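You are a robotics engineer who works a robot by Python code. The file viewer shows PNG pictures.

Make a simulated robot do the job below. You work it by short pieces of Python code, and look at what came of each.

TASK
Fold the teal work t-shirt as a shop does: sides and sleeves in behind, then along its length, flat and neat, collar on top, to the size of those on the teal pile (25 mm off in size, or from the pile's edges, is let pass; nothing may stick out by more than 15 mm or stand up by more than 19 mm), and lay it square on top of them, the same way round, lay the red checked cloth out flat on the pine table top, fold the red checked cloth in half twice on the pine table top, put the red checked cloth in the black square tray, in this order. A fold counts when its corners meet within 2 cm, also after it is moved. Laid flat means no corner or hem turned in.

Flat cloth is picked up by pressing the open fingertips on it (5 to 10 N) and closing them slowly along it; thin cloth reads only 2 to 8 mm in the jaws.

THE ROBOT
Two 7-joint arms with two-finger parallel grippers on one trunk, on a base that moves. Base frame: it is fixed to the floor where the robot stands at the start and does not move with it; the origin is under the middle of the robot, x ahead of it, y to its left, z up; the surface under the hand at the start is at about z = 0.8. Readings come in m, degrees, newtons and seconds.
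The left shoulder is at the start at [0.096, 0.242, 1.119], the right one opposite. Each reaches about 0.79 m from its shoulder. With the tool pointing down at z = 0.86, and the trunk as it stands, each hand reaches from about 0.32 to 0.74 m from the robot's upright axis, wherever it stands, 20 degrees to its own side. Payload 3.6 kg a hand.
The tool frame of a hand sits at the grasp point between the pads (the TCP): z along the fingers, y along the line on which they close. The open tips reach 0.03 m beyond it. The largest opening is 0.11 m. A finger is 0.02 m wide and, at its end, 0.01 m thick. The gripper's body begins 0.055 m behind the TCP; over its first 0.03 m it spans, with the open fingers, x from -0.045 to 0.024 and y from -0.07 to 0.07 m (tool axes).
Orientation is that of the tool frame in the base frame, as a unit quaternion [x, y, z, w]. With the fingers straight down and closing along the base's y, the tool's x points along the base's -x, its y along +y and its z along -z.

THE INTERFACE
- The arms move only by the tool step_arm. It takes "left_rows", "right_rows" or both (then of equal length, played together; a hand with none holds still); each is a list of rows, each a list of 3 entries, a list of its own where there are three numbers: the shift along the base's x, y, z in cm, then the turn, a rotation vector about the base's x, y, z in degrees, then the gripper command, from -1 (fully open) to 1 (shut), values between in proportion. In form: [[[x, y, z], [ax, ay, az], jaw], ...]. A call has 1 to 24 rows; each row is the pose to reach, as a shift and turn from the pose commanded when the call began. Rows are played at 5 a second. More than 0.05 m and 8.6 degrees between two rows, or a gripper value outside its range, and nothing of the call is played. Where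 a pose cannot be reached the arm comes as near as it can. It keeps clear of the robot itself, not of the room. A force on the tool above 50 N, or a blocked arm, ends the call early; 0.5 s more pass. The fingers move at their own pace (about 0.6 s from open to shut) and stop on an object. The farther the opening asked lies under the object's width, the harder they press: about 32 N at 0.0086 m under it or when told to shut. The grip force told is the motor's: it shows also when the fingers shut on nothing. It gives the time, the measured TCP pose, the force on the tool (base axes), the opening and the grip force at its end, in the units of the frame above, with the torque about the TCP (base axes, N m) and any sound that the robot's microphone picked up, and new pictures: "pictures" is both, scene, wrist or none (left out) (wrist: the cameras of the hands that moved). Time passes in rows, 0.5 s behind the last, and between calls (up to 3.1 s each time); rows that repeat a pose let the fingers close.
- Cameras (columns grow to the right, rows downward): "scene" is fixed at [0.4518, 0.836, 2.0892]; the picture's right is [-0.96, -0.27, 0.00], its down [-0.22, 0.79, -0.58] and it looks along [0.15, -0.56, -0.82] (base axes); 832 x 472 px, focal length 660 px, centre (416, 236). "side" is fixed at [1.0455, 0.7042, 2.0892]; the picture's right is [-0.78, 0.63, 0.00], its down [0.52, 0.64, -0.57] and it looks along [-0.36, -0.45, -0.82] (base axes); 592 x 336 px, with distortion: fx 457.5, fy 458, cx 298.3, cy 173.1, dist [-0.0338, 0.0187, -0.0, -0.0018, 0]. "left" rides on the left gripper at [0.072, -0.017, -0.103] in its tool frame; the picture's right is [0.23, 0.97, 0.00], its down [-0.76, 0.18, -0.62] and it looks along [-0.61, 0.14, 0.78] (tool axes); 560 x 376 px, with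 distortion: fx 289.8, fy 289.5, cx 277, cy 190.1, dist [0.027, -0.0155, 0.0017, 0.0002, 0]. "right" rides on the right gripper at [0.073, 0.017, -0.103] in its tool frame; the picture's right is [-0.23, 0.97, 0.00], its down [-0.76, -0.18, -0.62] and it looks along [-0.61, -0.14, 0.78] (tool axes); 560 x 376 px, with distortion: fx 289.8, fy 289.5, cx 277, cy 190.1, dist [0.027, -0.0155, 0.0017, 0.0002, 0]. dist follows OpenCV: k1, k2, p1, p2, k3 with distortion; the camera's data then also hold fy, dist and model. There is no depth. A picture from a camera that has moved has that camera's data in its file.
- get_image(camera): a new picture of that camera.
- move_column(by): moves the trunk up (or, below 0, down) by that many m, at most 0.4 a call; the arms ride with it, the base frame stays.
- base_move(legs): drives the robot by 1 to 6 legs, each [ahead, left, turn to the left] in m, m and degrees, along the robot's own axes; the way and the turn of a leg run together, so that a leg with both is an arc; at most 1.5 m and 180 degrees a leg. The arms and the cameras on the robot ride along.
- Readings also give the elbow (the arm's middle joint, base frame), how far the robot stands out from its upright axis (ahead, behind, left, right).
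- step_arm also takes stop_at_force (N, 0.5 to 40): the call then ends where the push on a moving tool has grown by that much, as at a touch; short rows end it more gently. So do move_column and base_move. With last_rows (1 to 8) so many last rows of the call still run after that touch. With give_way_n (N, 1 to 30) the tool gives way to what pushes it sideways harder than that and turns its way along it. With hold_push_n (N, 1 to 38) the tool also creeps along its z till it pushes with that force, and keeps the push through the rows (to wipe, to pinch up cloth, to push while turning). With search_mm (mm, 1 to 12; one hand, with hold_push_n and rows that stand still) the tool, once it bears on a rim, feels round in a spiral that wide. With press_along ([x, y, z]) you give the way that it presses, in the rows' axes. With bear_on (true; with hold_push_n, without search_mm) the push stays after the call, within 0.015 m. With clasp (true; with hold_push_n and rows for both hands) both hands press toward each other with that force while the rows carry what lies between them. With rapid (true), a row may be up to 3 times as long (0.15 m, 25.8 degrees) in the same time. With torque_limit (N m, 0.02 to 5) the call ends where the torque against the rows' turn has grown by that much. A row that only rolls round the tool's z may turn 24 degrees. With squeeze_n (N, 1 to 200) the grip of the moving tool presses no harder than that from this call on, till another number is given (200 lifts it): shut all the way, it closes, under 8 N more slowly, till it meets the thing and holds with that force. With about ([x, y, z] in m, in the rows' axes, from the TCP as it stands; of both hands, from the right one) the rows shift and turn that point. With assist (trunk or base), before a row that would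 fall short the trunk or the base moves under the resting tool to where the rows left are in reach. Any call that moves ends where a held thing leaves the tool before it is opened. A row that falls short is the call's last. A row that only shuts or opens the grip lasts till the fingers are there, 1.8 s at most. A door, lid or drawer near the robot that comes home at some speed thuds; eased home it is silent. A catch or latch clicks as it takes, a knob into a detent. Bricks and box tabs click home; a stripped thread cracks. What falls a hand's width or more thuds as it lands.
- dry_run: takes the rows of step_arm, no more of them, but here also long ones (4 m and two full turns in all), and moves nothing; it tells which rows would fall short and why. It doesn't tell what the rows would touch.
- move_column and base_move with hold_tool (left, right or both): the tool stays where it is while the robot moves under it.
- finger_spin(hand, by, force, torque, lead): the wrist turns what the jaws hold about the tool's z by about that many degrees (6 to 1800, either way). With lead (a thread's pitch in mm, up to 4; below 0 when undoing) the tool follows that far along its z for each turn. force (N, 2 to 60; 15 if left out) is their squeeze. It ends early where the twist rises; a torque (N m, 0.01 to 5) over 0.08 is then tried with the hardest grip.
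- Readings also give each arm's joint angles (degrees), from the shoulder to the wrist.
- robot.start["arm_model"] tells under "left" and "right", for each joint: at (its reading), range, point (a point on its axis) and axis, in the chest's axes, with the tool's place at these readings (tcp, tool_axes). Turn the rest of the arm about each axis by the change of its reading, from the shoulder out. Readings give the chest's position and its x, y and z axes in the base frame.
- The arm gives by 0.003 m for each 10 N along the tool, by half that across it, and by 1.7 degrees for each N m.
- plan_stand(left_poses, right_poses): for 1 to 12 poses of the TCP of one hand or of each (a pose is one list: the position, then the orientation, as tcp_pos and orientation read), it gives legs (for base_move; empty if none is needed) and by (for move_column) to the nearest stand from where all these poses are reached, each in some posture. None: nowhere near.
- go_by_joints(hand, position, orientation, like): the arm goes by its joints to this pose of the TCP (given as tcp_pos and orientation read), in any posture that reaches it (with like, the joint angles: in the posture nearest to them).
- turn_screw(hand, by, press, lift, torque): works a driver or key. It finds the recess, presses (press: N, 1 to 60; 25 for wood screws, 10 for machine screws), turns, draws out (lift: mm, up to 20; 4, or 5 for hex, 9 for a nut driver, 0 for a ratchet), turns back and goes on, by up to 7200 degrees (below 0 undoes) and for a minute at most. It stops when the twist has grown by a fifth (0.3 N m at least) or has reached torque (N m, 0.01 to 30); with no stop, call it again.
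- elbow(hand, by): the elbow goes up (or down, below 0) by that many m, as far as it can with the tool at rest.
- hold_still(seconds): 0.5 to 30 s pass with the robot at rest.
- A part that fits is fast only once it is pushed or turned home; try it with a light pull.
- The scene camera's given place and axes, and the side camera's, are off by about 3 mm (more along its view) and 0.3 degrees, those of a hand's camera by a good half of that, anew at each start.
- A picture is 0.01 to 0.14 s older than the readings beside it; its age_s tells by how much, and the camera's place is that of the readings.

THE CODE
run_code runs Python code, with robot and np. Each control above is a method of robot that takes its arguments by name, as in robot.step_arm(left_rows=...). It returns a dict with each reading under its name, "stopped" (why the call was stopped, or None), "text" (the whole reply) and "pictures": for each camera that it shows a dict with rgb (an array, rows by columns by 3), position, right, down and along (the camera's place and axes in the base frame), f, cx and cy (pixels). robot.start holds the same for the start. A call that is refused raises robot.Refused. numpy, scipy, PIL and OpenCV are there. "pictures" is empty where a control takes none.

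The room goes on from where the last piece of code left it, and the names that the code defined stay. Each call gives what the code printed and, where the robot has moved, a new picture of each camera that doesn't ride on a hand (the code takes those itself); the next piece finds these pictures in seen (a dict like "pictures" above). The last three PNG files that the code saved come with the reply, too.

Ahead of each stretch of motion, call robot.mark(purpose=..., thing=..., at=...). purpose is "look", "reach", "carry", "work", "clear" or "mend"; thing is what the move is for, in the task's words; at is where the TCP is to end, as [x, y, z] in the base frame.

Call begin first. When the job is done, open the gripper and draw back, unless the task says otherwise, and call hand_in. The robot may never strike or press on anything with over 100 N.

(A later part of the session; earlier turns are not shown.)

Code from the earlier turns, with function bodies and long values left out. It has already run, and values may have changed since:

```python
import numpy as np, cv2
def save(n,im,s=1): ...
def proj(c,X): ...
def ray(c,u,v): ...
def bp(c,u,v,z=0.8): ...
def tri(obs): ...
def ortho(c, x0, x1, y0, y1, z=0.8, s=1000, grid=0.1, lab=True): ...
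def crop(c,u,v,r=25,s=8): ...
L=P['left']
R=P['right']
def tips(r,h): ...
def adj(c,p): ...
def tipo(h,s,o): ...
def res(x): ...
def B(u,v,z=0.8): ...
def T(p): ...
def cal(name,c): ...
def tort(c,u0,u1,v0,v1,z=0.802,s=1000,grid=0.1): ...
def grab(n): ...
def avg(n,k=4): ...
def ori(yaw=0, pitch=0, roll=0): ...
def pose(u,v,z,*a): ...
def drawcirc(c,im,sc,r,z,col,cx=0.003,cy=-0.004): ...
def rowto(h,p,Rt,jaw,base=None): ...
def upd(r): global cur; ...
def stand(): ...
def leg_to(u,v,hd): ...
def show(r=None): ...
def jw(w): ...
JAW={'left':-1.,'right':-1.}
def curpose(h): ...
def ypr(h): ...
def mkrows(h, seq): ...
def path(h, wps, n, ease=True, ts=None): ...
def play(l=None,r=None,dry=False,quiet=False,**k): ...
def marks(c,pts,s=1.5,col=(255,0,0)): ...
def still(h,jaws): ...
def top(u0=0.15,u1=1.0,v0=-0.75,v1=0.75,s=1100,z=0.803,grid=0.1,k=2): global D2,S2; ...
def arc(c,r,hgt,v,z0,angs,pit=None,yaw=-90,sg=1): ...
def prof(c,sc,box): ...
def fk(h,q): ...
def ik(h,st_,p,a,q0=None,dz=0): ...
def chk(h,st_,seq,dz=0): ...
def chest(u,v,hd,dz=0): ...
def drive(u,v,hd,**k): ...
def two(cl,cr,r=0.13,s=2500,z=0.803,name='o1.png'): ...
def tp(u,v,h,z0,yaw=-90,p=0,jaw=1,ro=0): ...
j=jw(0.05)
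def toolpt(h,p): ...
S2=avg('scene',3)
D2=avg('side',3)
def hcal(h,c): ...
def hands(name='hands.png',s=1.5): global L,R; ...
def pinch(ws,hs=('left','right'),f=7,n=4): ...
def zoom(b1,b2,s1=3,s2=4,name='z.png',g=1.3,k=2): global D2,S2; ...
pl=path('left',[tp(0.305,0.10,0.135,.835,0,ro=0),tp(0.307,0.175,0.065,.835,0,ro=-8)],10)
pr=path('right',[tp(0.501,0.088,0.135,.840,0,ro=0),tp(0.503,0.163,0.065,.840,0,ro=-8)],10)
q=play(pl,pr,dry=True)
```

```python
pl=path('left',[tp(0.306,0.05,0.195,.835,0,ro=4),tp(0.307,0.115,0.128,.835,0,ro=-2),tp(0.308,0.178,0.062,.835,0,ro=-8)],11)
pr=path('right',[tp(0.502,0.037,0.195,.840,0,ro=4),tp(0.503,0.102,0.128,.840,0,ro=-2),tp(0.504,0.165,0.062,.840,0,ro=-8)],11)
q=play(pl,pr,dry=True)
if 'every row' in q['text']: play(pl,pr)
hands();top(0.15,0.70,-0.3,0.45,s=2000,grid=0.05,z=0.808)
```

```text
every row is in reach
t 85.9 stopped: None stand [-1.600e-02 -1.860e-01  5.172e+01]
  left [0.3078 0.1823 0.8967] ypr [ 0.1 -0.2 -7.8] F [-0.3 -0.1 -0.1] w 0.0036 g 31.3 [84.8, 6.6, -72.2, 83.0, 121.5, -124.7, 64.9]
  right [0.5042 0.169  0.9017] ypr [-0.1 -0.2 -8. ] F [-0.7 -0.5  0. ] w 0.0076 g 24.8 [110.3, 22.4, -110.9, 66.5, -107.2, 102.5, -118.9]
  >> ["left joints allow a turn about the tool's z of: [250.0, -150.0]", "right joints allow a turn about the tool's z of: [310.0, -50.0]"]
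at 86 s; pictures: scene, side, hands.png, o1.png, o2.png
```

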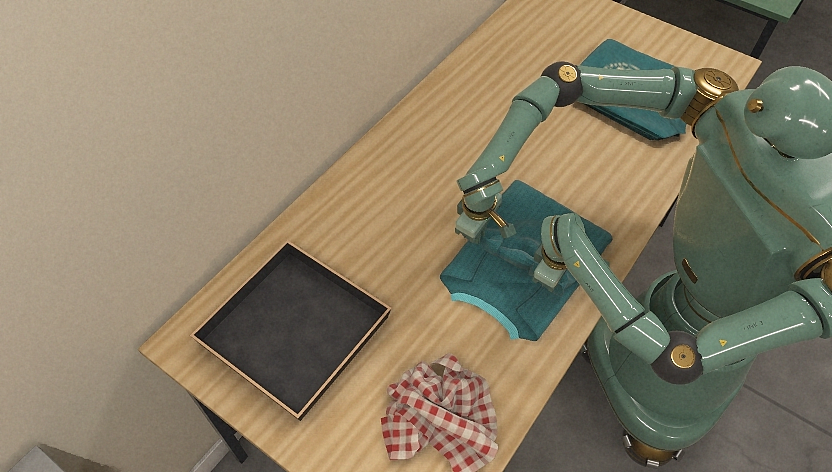

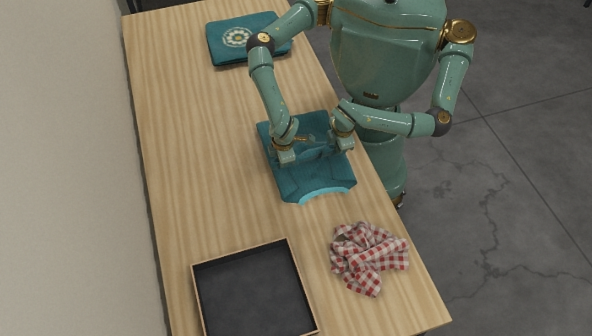

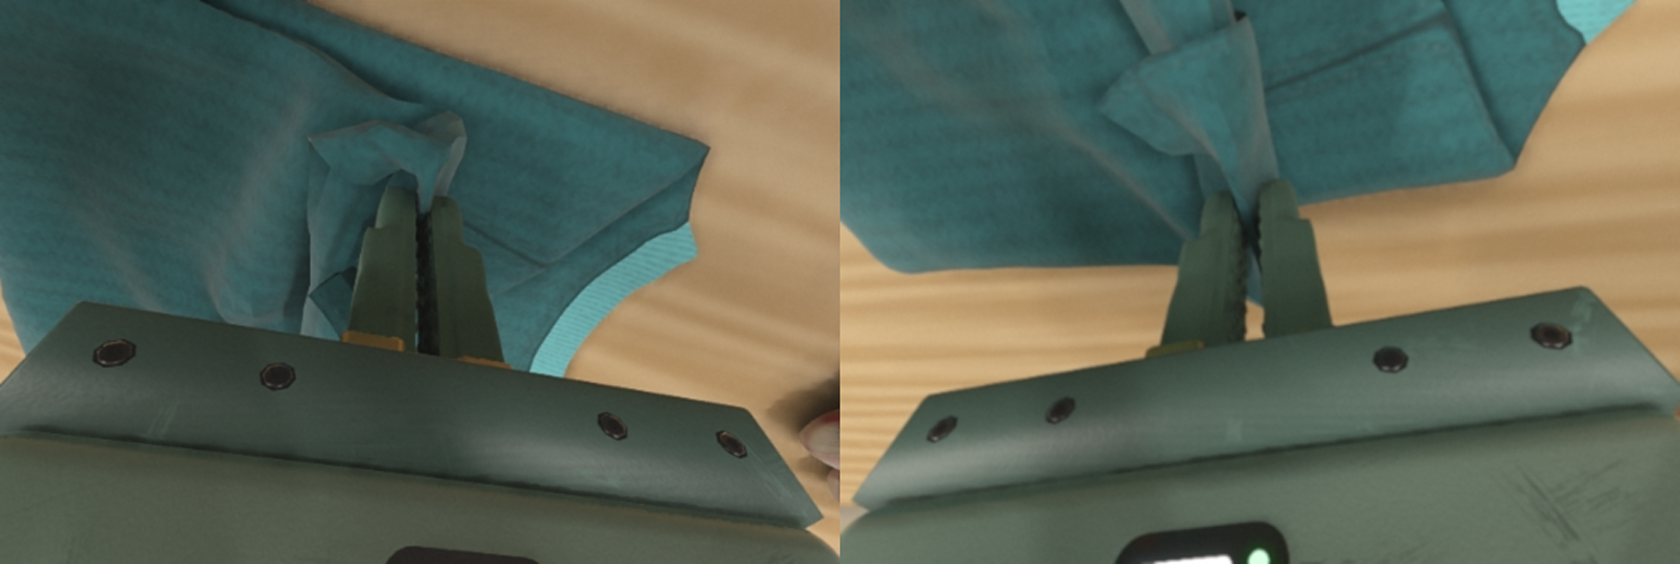

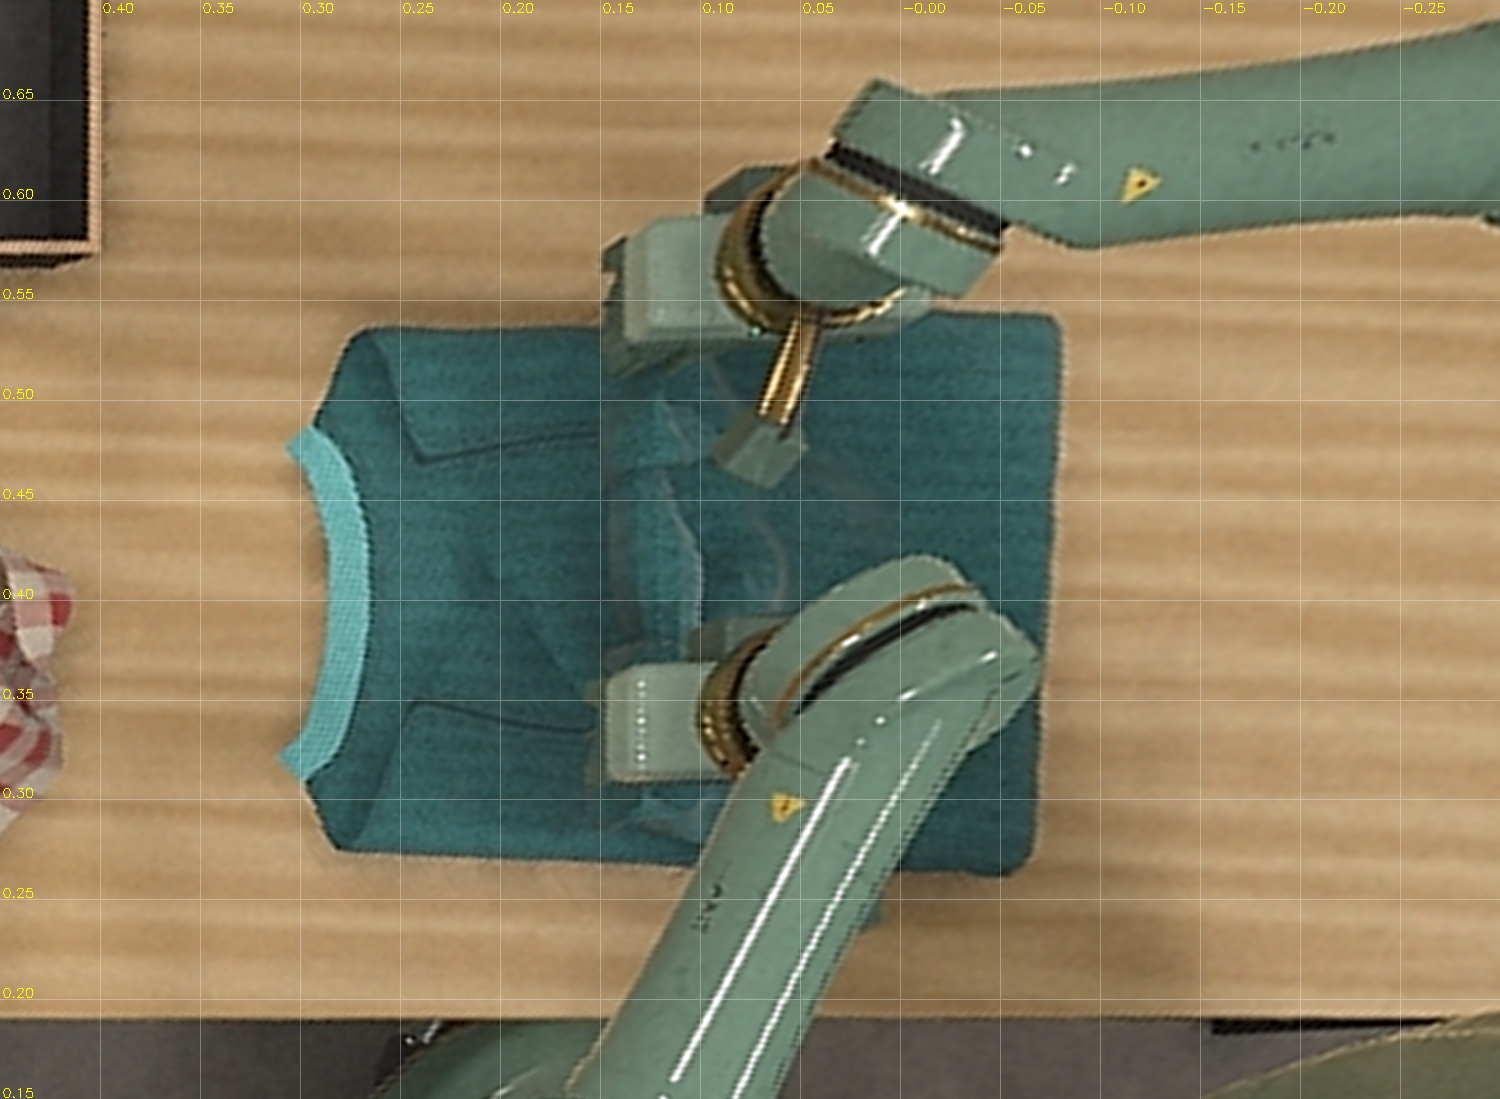

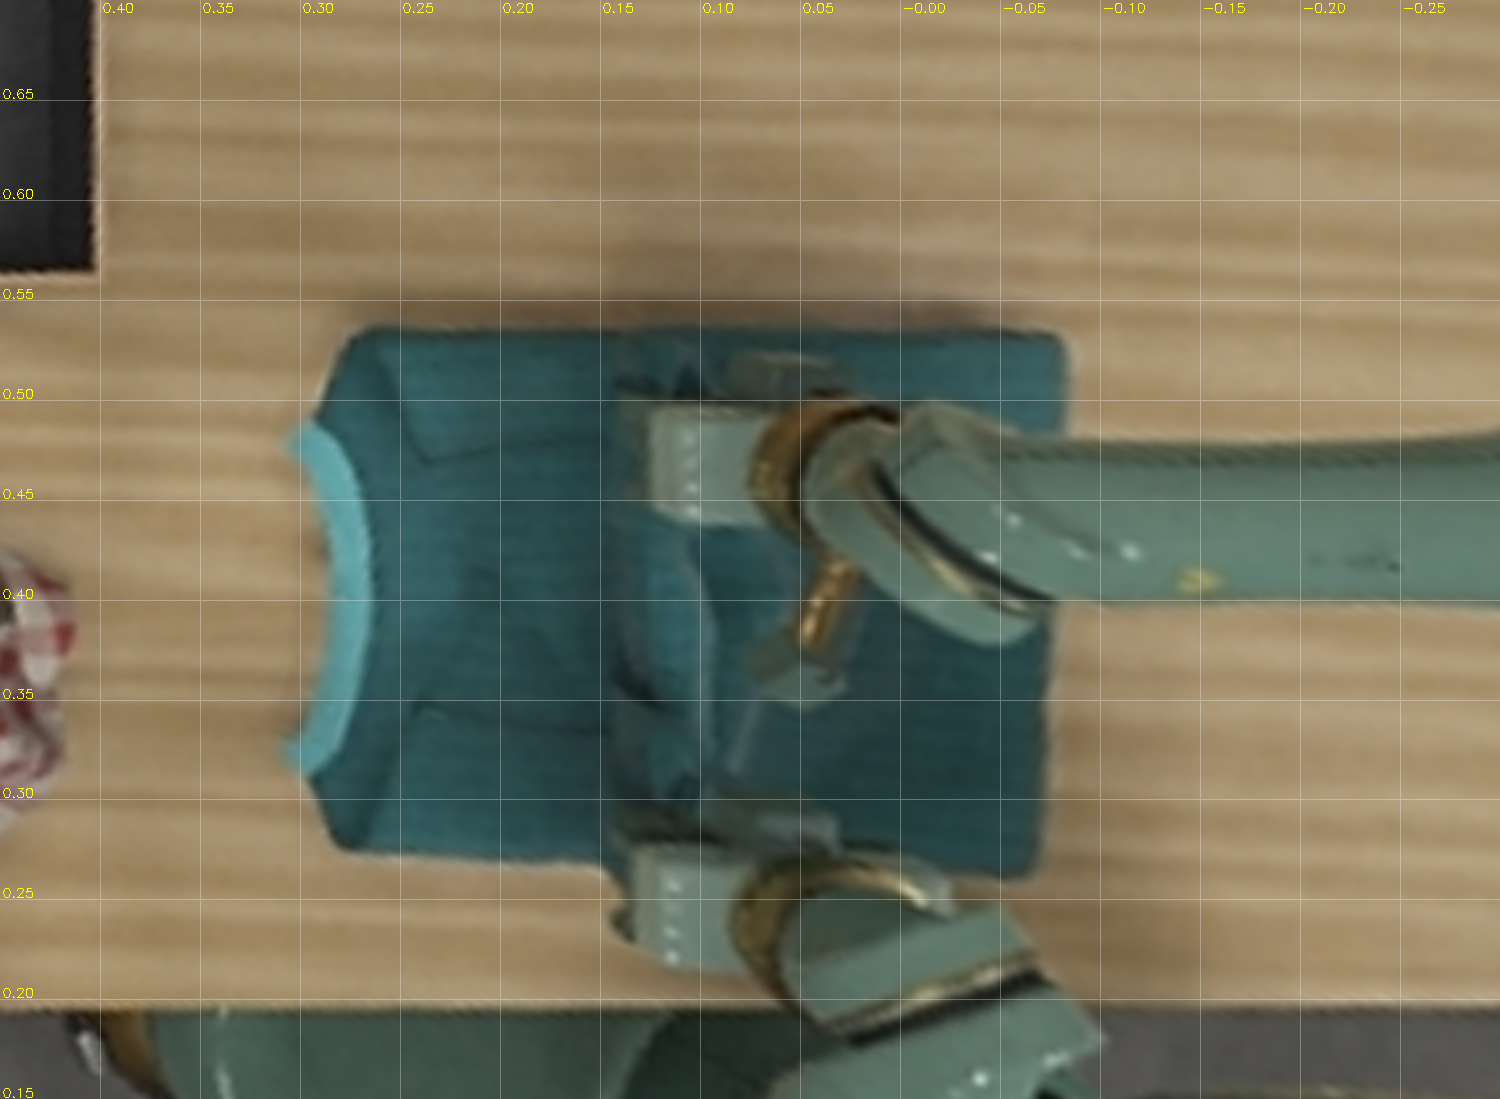

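```python
pl=path('left',[tp(0.303,0.205,0.056,.835,0,ro=-9),tp(0.301,0.236,0.024,.835,0,ro=-10)],6)
pr=path('right',[tp(0.499,0.194,0.056,.840,0,ro=-9),tp(0.498,0.226,0.024,.840,0,ro=-10)],6)
q=play(pl,pr,dry=True)
if 'every row' in q['text']: play(pl,pr)
hands();top(0.15,0.70,-0.3,0.45,s=2000,grid=0.05,z=0.812)
```

```text
every row is in reach
t 87.7 stopped: None stand [-1.600e-02 -1.860e-01  5.172e+01]
  left [0.3007 0.2404 0.8582] ypr [-0.   0.2 -9.9] F [0.5 0.2 0. ] w 0.0036 g 31.7 [78.9, 9.4, -66.8, 75.3, 115.4, -123.8, 51.5]
  right [0.4973 0.2317 0.8629] ypr [  0.1   0.1 -10. ] F [-0.6 -0.7  0. ] w 0.0076 g 24.2 [101.8, 2.2, -113.5, 31.3, -105.3, 105.8, -134.5]
  >> ["left joints allow a turn about the tool's z of: [240.0, -160.0]", "right joints allow a turn about the tool's z of: [310.0, -30.0]"]
at 92 s; pictures: scene, side, hands.png, o1.png, o2.png
```

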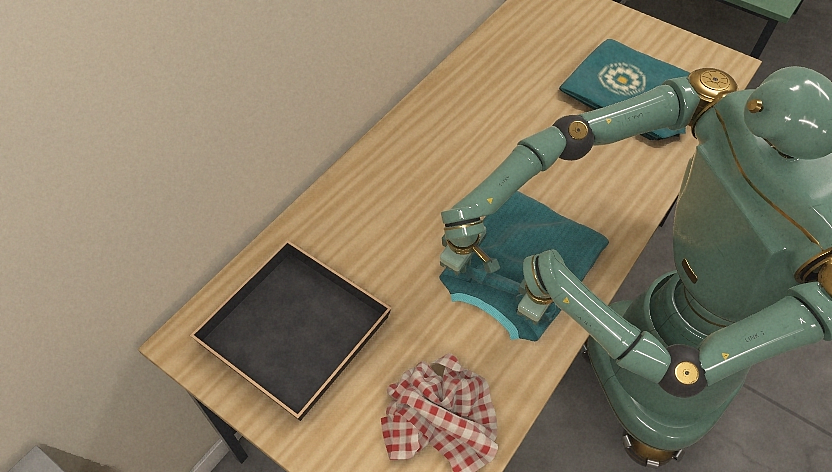

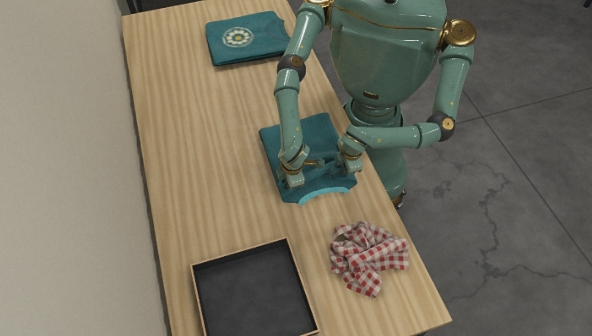

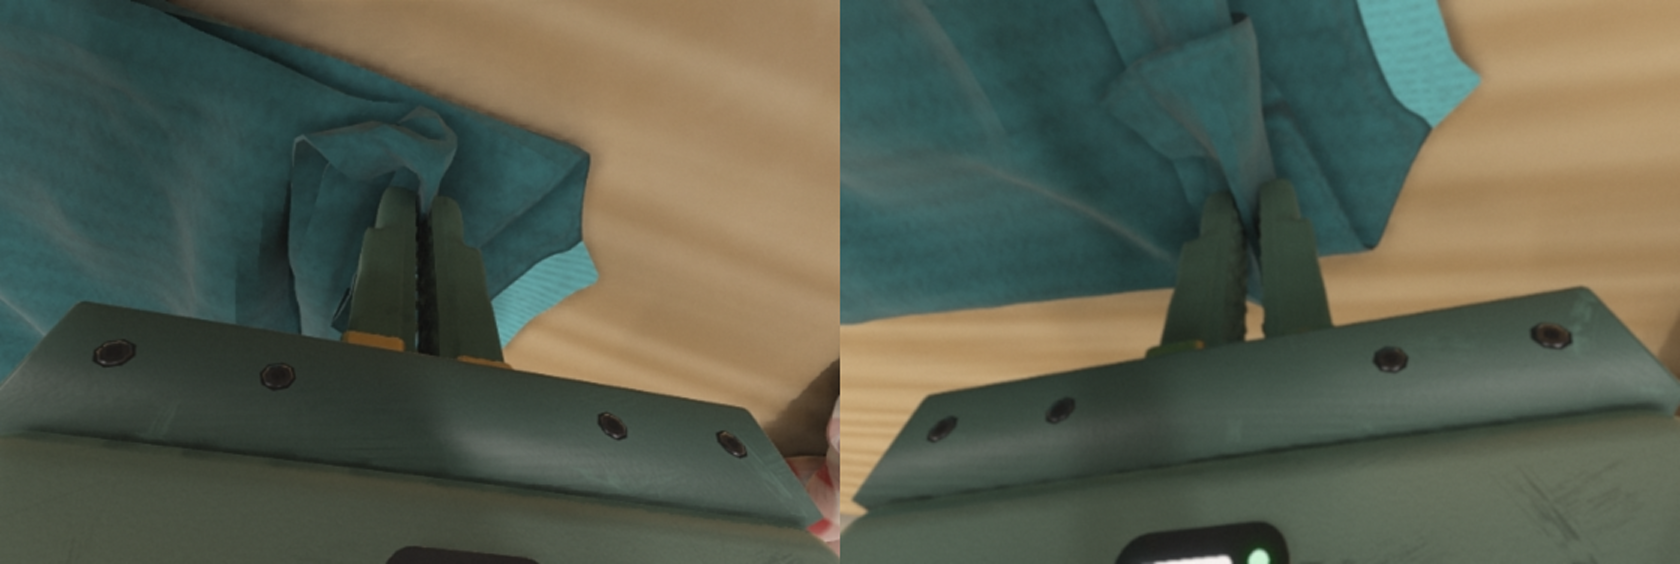

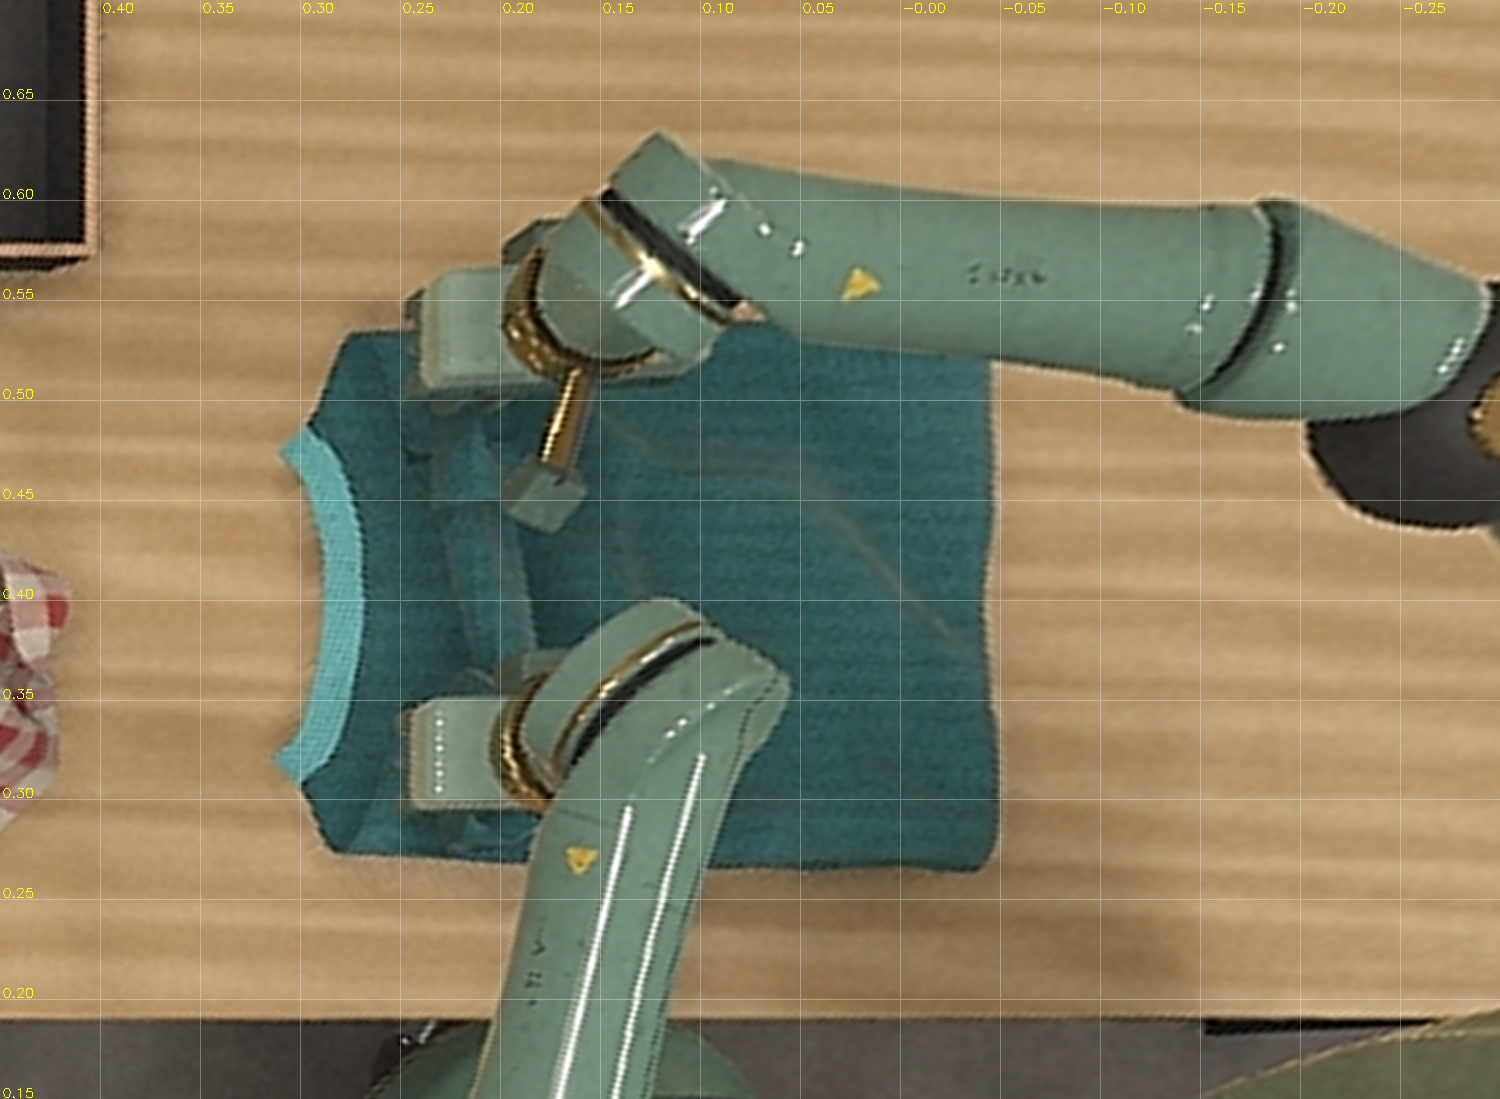

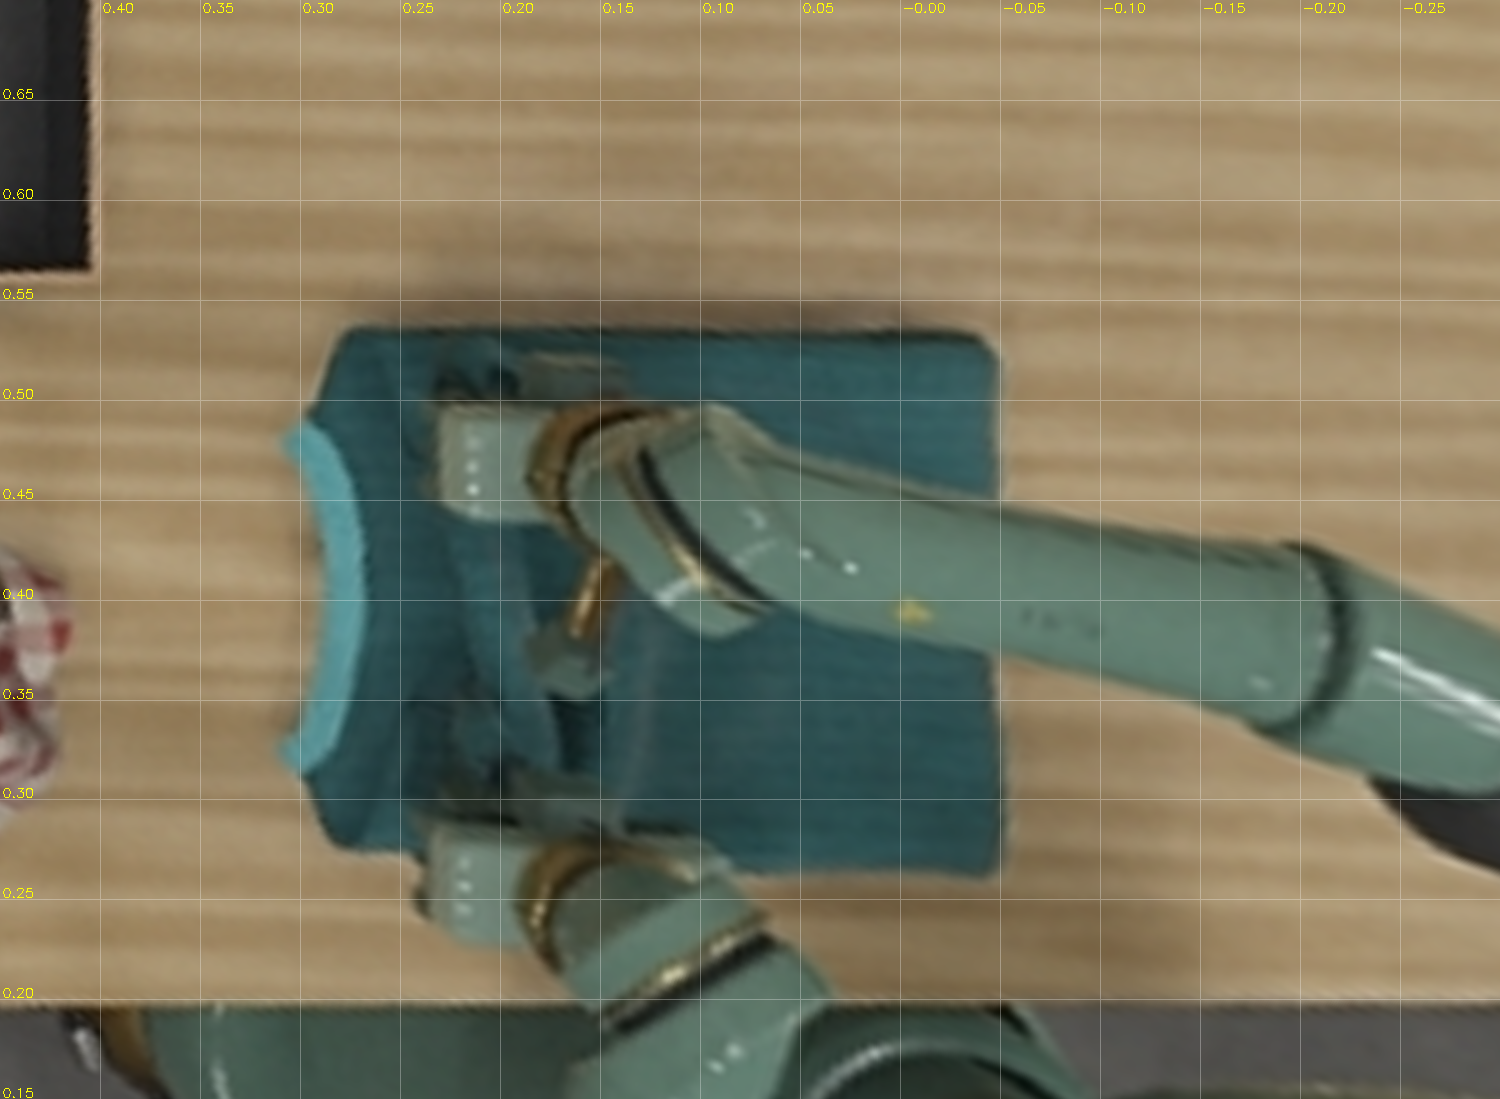

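```python
robot.mark(purpose='clear',thing='teal work t-shirt, hem',at=B(0.301,0.245,0.89).tolist())
j=jw(0.055)
pl=path('left',[tp(0.301,0.244,0.028,.835,0,ro=-6,jaw=j),tp(0.301,0.252,0.062,.835,0,ro=0,jaw=j)],6,ts=[0.4,1],ease=False)
pr=path('right',[tp(0.498,0.234,0.028,.840,0,ro=-6,jaw=j),tp(0.498,0.243,0.062,.840,0,ro=0,jaw=j)],6,ts=[0.4,1],ease=False)
pl=[(p,a,j) for p,a,_ in pl];pr=[(p,a,j) for p,a,_ in pr]
q=play(pl,pr,dry=True)
if 'every row' in q['text']: play(pl,pr)
hands();top(0.15,0.70,-0.3,0.45,s=2000,grid=0.05,z=0.812)
```

```text
every row is in reach
t 94.4 stopped: None stand [-1.600e-02 -1.860e-01  5.172e+01]
  left [0.3009 0.2533 0.8966] ypr [ 0.3 -0.  -0.4] F [-0.2 -0.1 -0.3] w 0.0552 g 0.1 [85.7, 9.9, -70.9, 79.2, 116.5, -127.8, 58.5]
  right [0.4982 0.2427 0.9022] ypr [ 0.   0.  -0.2] F [-0.1  0.2 -0.4] w 0.0549 g 0.1 [106.8, 11.4, -107.7, 47.8, -104.8, 97.0, -123.2]
  >> ["left joints allow a turn about the tool's z of: [240.0, -160.0]", "right joints allow a turn about the tool's z of: [300.0, -50.0]"]
at 95 s; pictures: scene, side, hands.png, o1.png, o2.png
```

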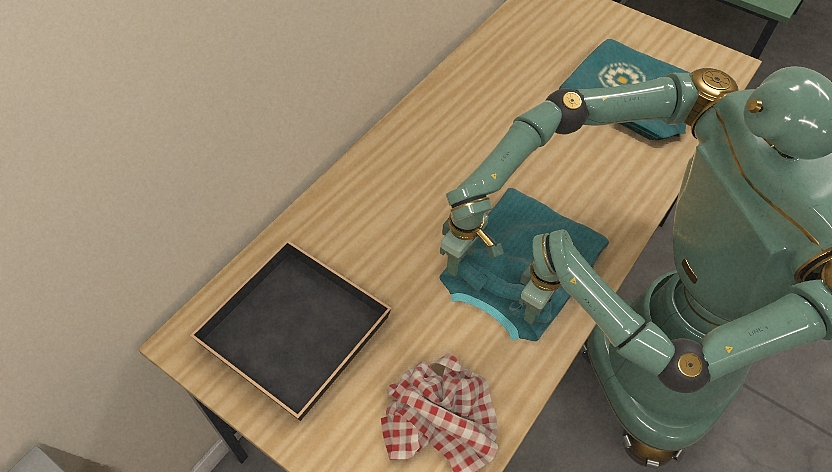

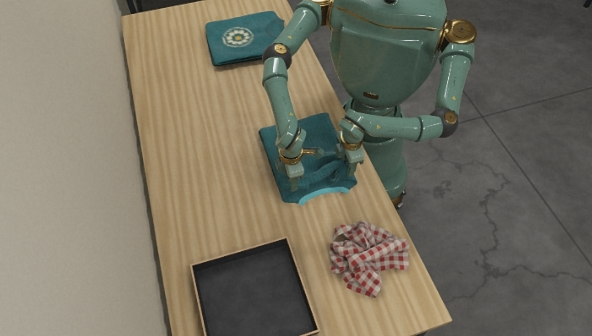

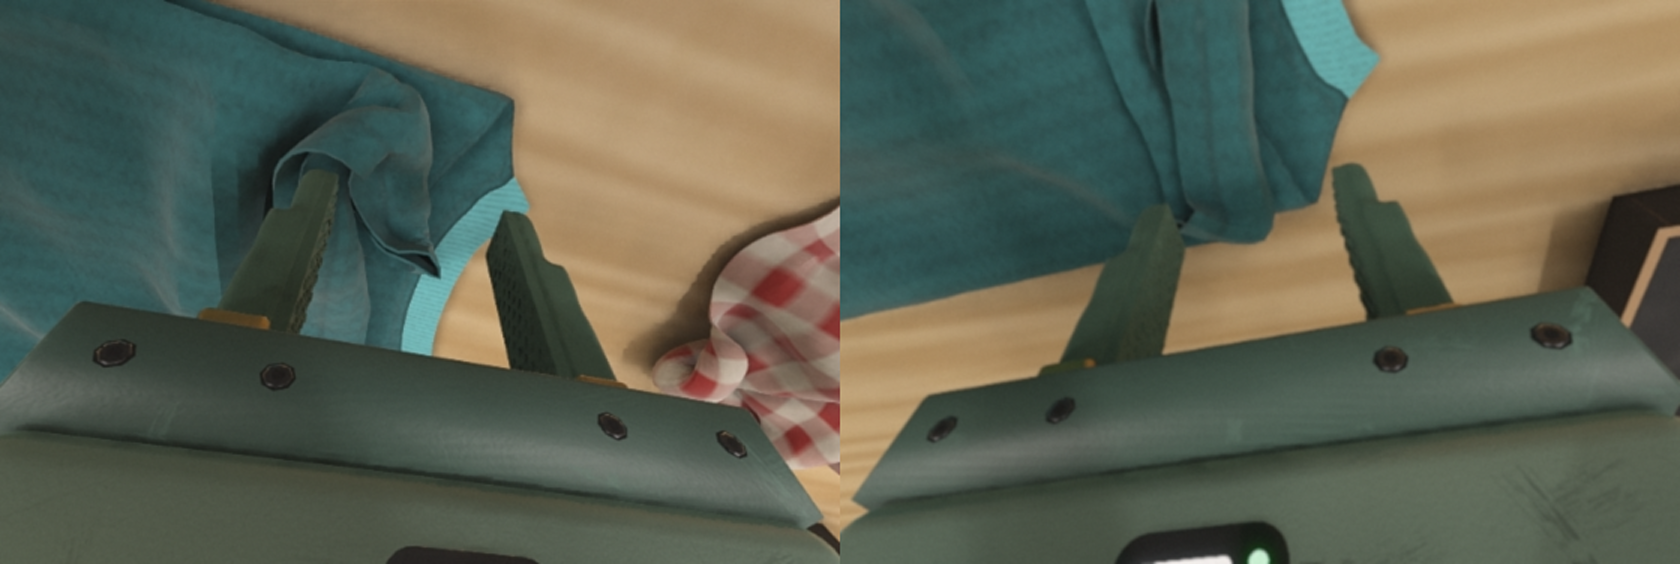

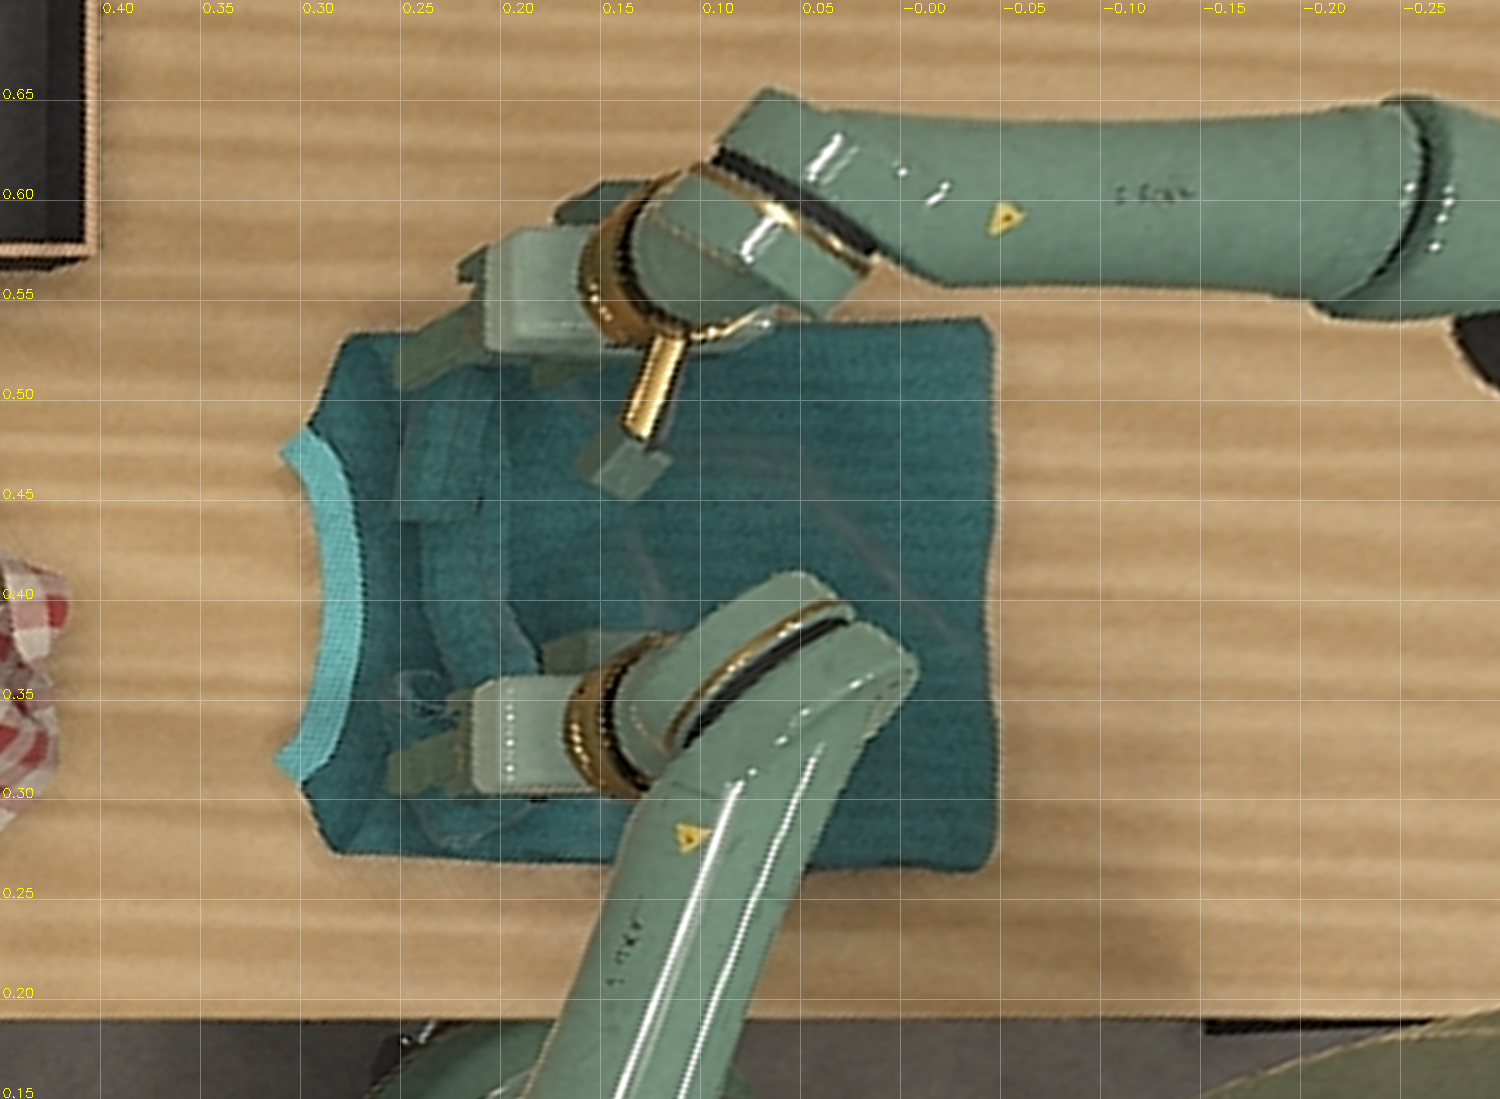

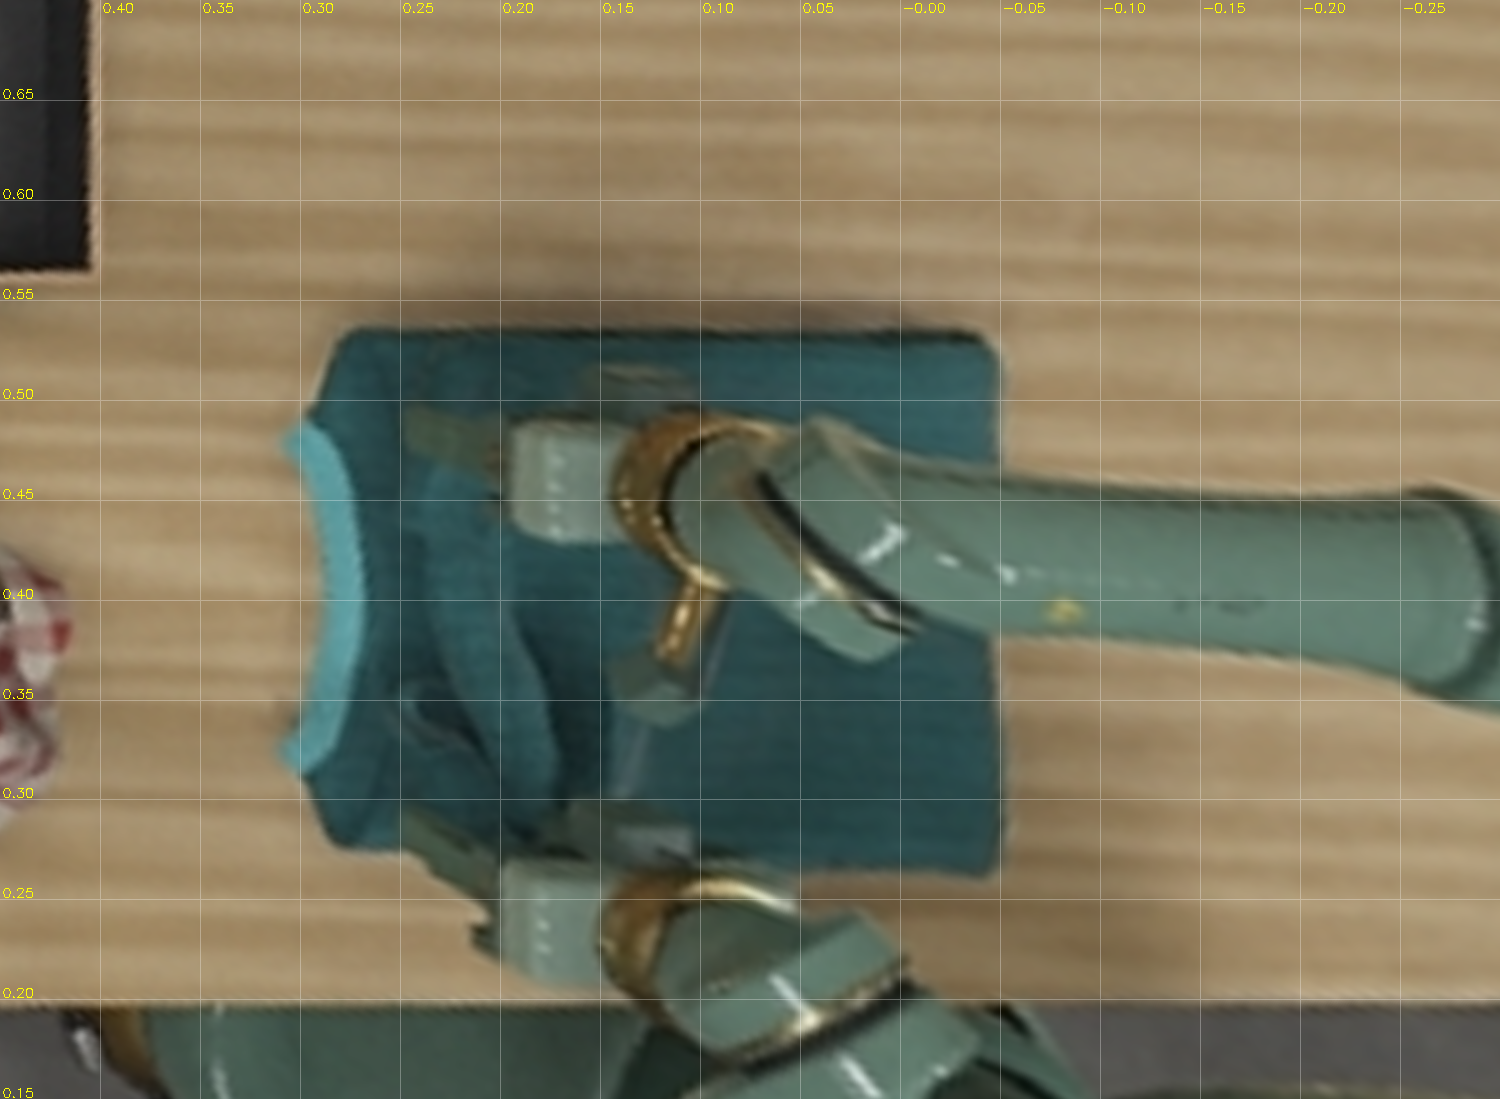

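```python
robot.mark(purpose='mend',thing='teal work t-shirt, unroll the hem',at=B(0.49,0.30,0.86).tolist())
pl=path('left',[tp(0.301,0.30,0.075,.835,0,ro=12,jaw=j)],6)
pr=path('right',[tp(0.485,0.195,0.055,.840,0,ro=25,jaw=j)],6)
q=play(pl,pr,dry=True)
if 'every row' in q['text']: play(pl,pr)
hands();top(0.15,0.70,-0.3,0.45,s=2000,grid=0.05,z=0.812)
```

```text
every row is in reach
t 96.6 stopped: None stand [-1.600e-02 -1.860e-01  5.172e+01]
  left [0.3016 0.2933 0.9092] ypr [-0.3  0.1 12. ] F [-0.1 -0.4 -0.3] w 0.0552 g 0.0 [88.4, 10.5, -73.5, 79.5, 108.5, -129.6, 57.7]
  right [0.4859 0.1825 0.8929] ypr [-0.1 -0.1 25.1] F [0.6 0.7 0.2] w 0.0549 g 0.1 [101.9, 41.7, -98.7, 95.5, -117.2, 66.9, -89.7]
  >> ["left joints allow a turn about the tool's z of: [240.0, -120.0]", "right joints allow a turn about the tool's z of: [290.0, -90.0]"]
at 97 s; pictures: scene, side, hands.png, o1.png, o2.png
```

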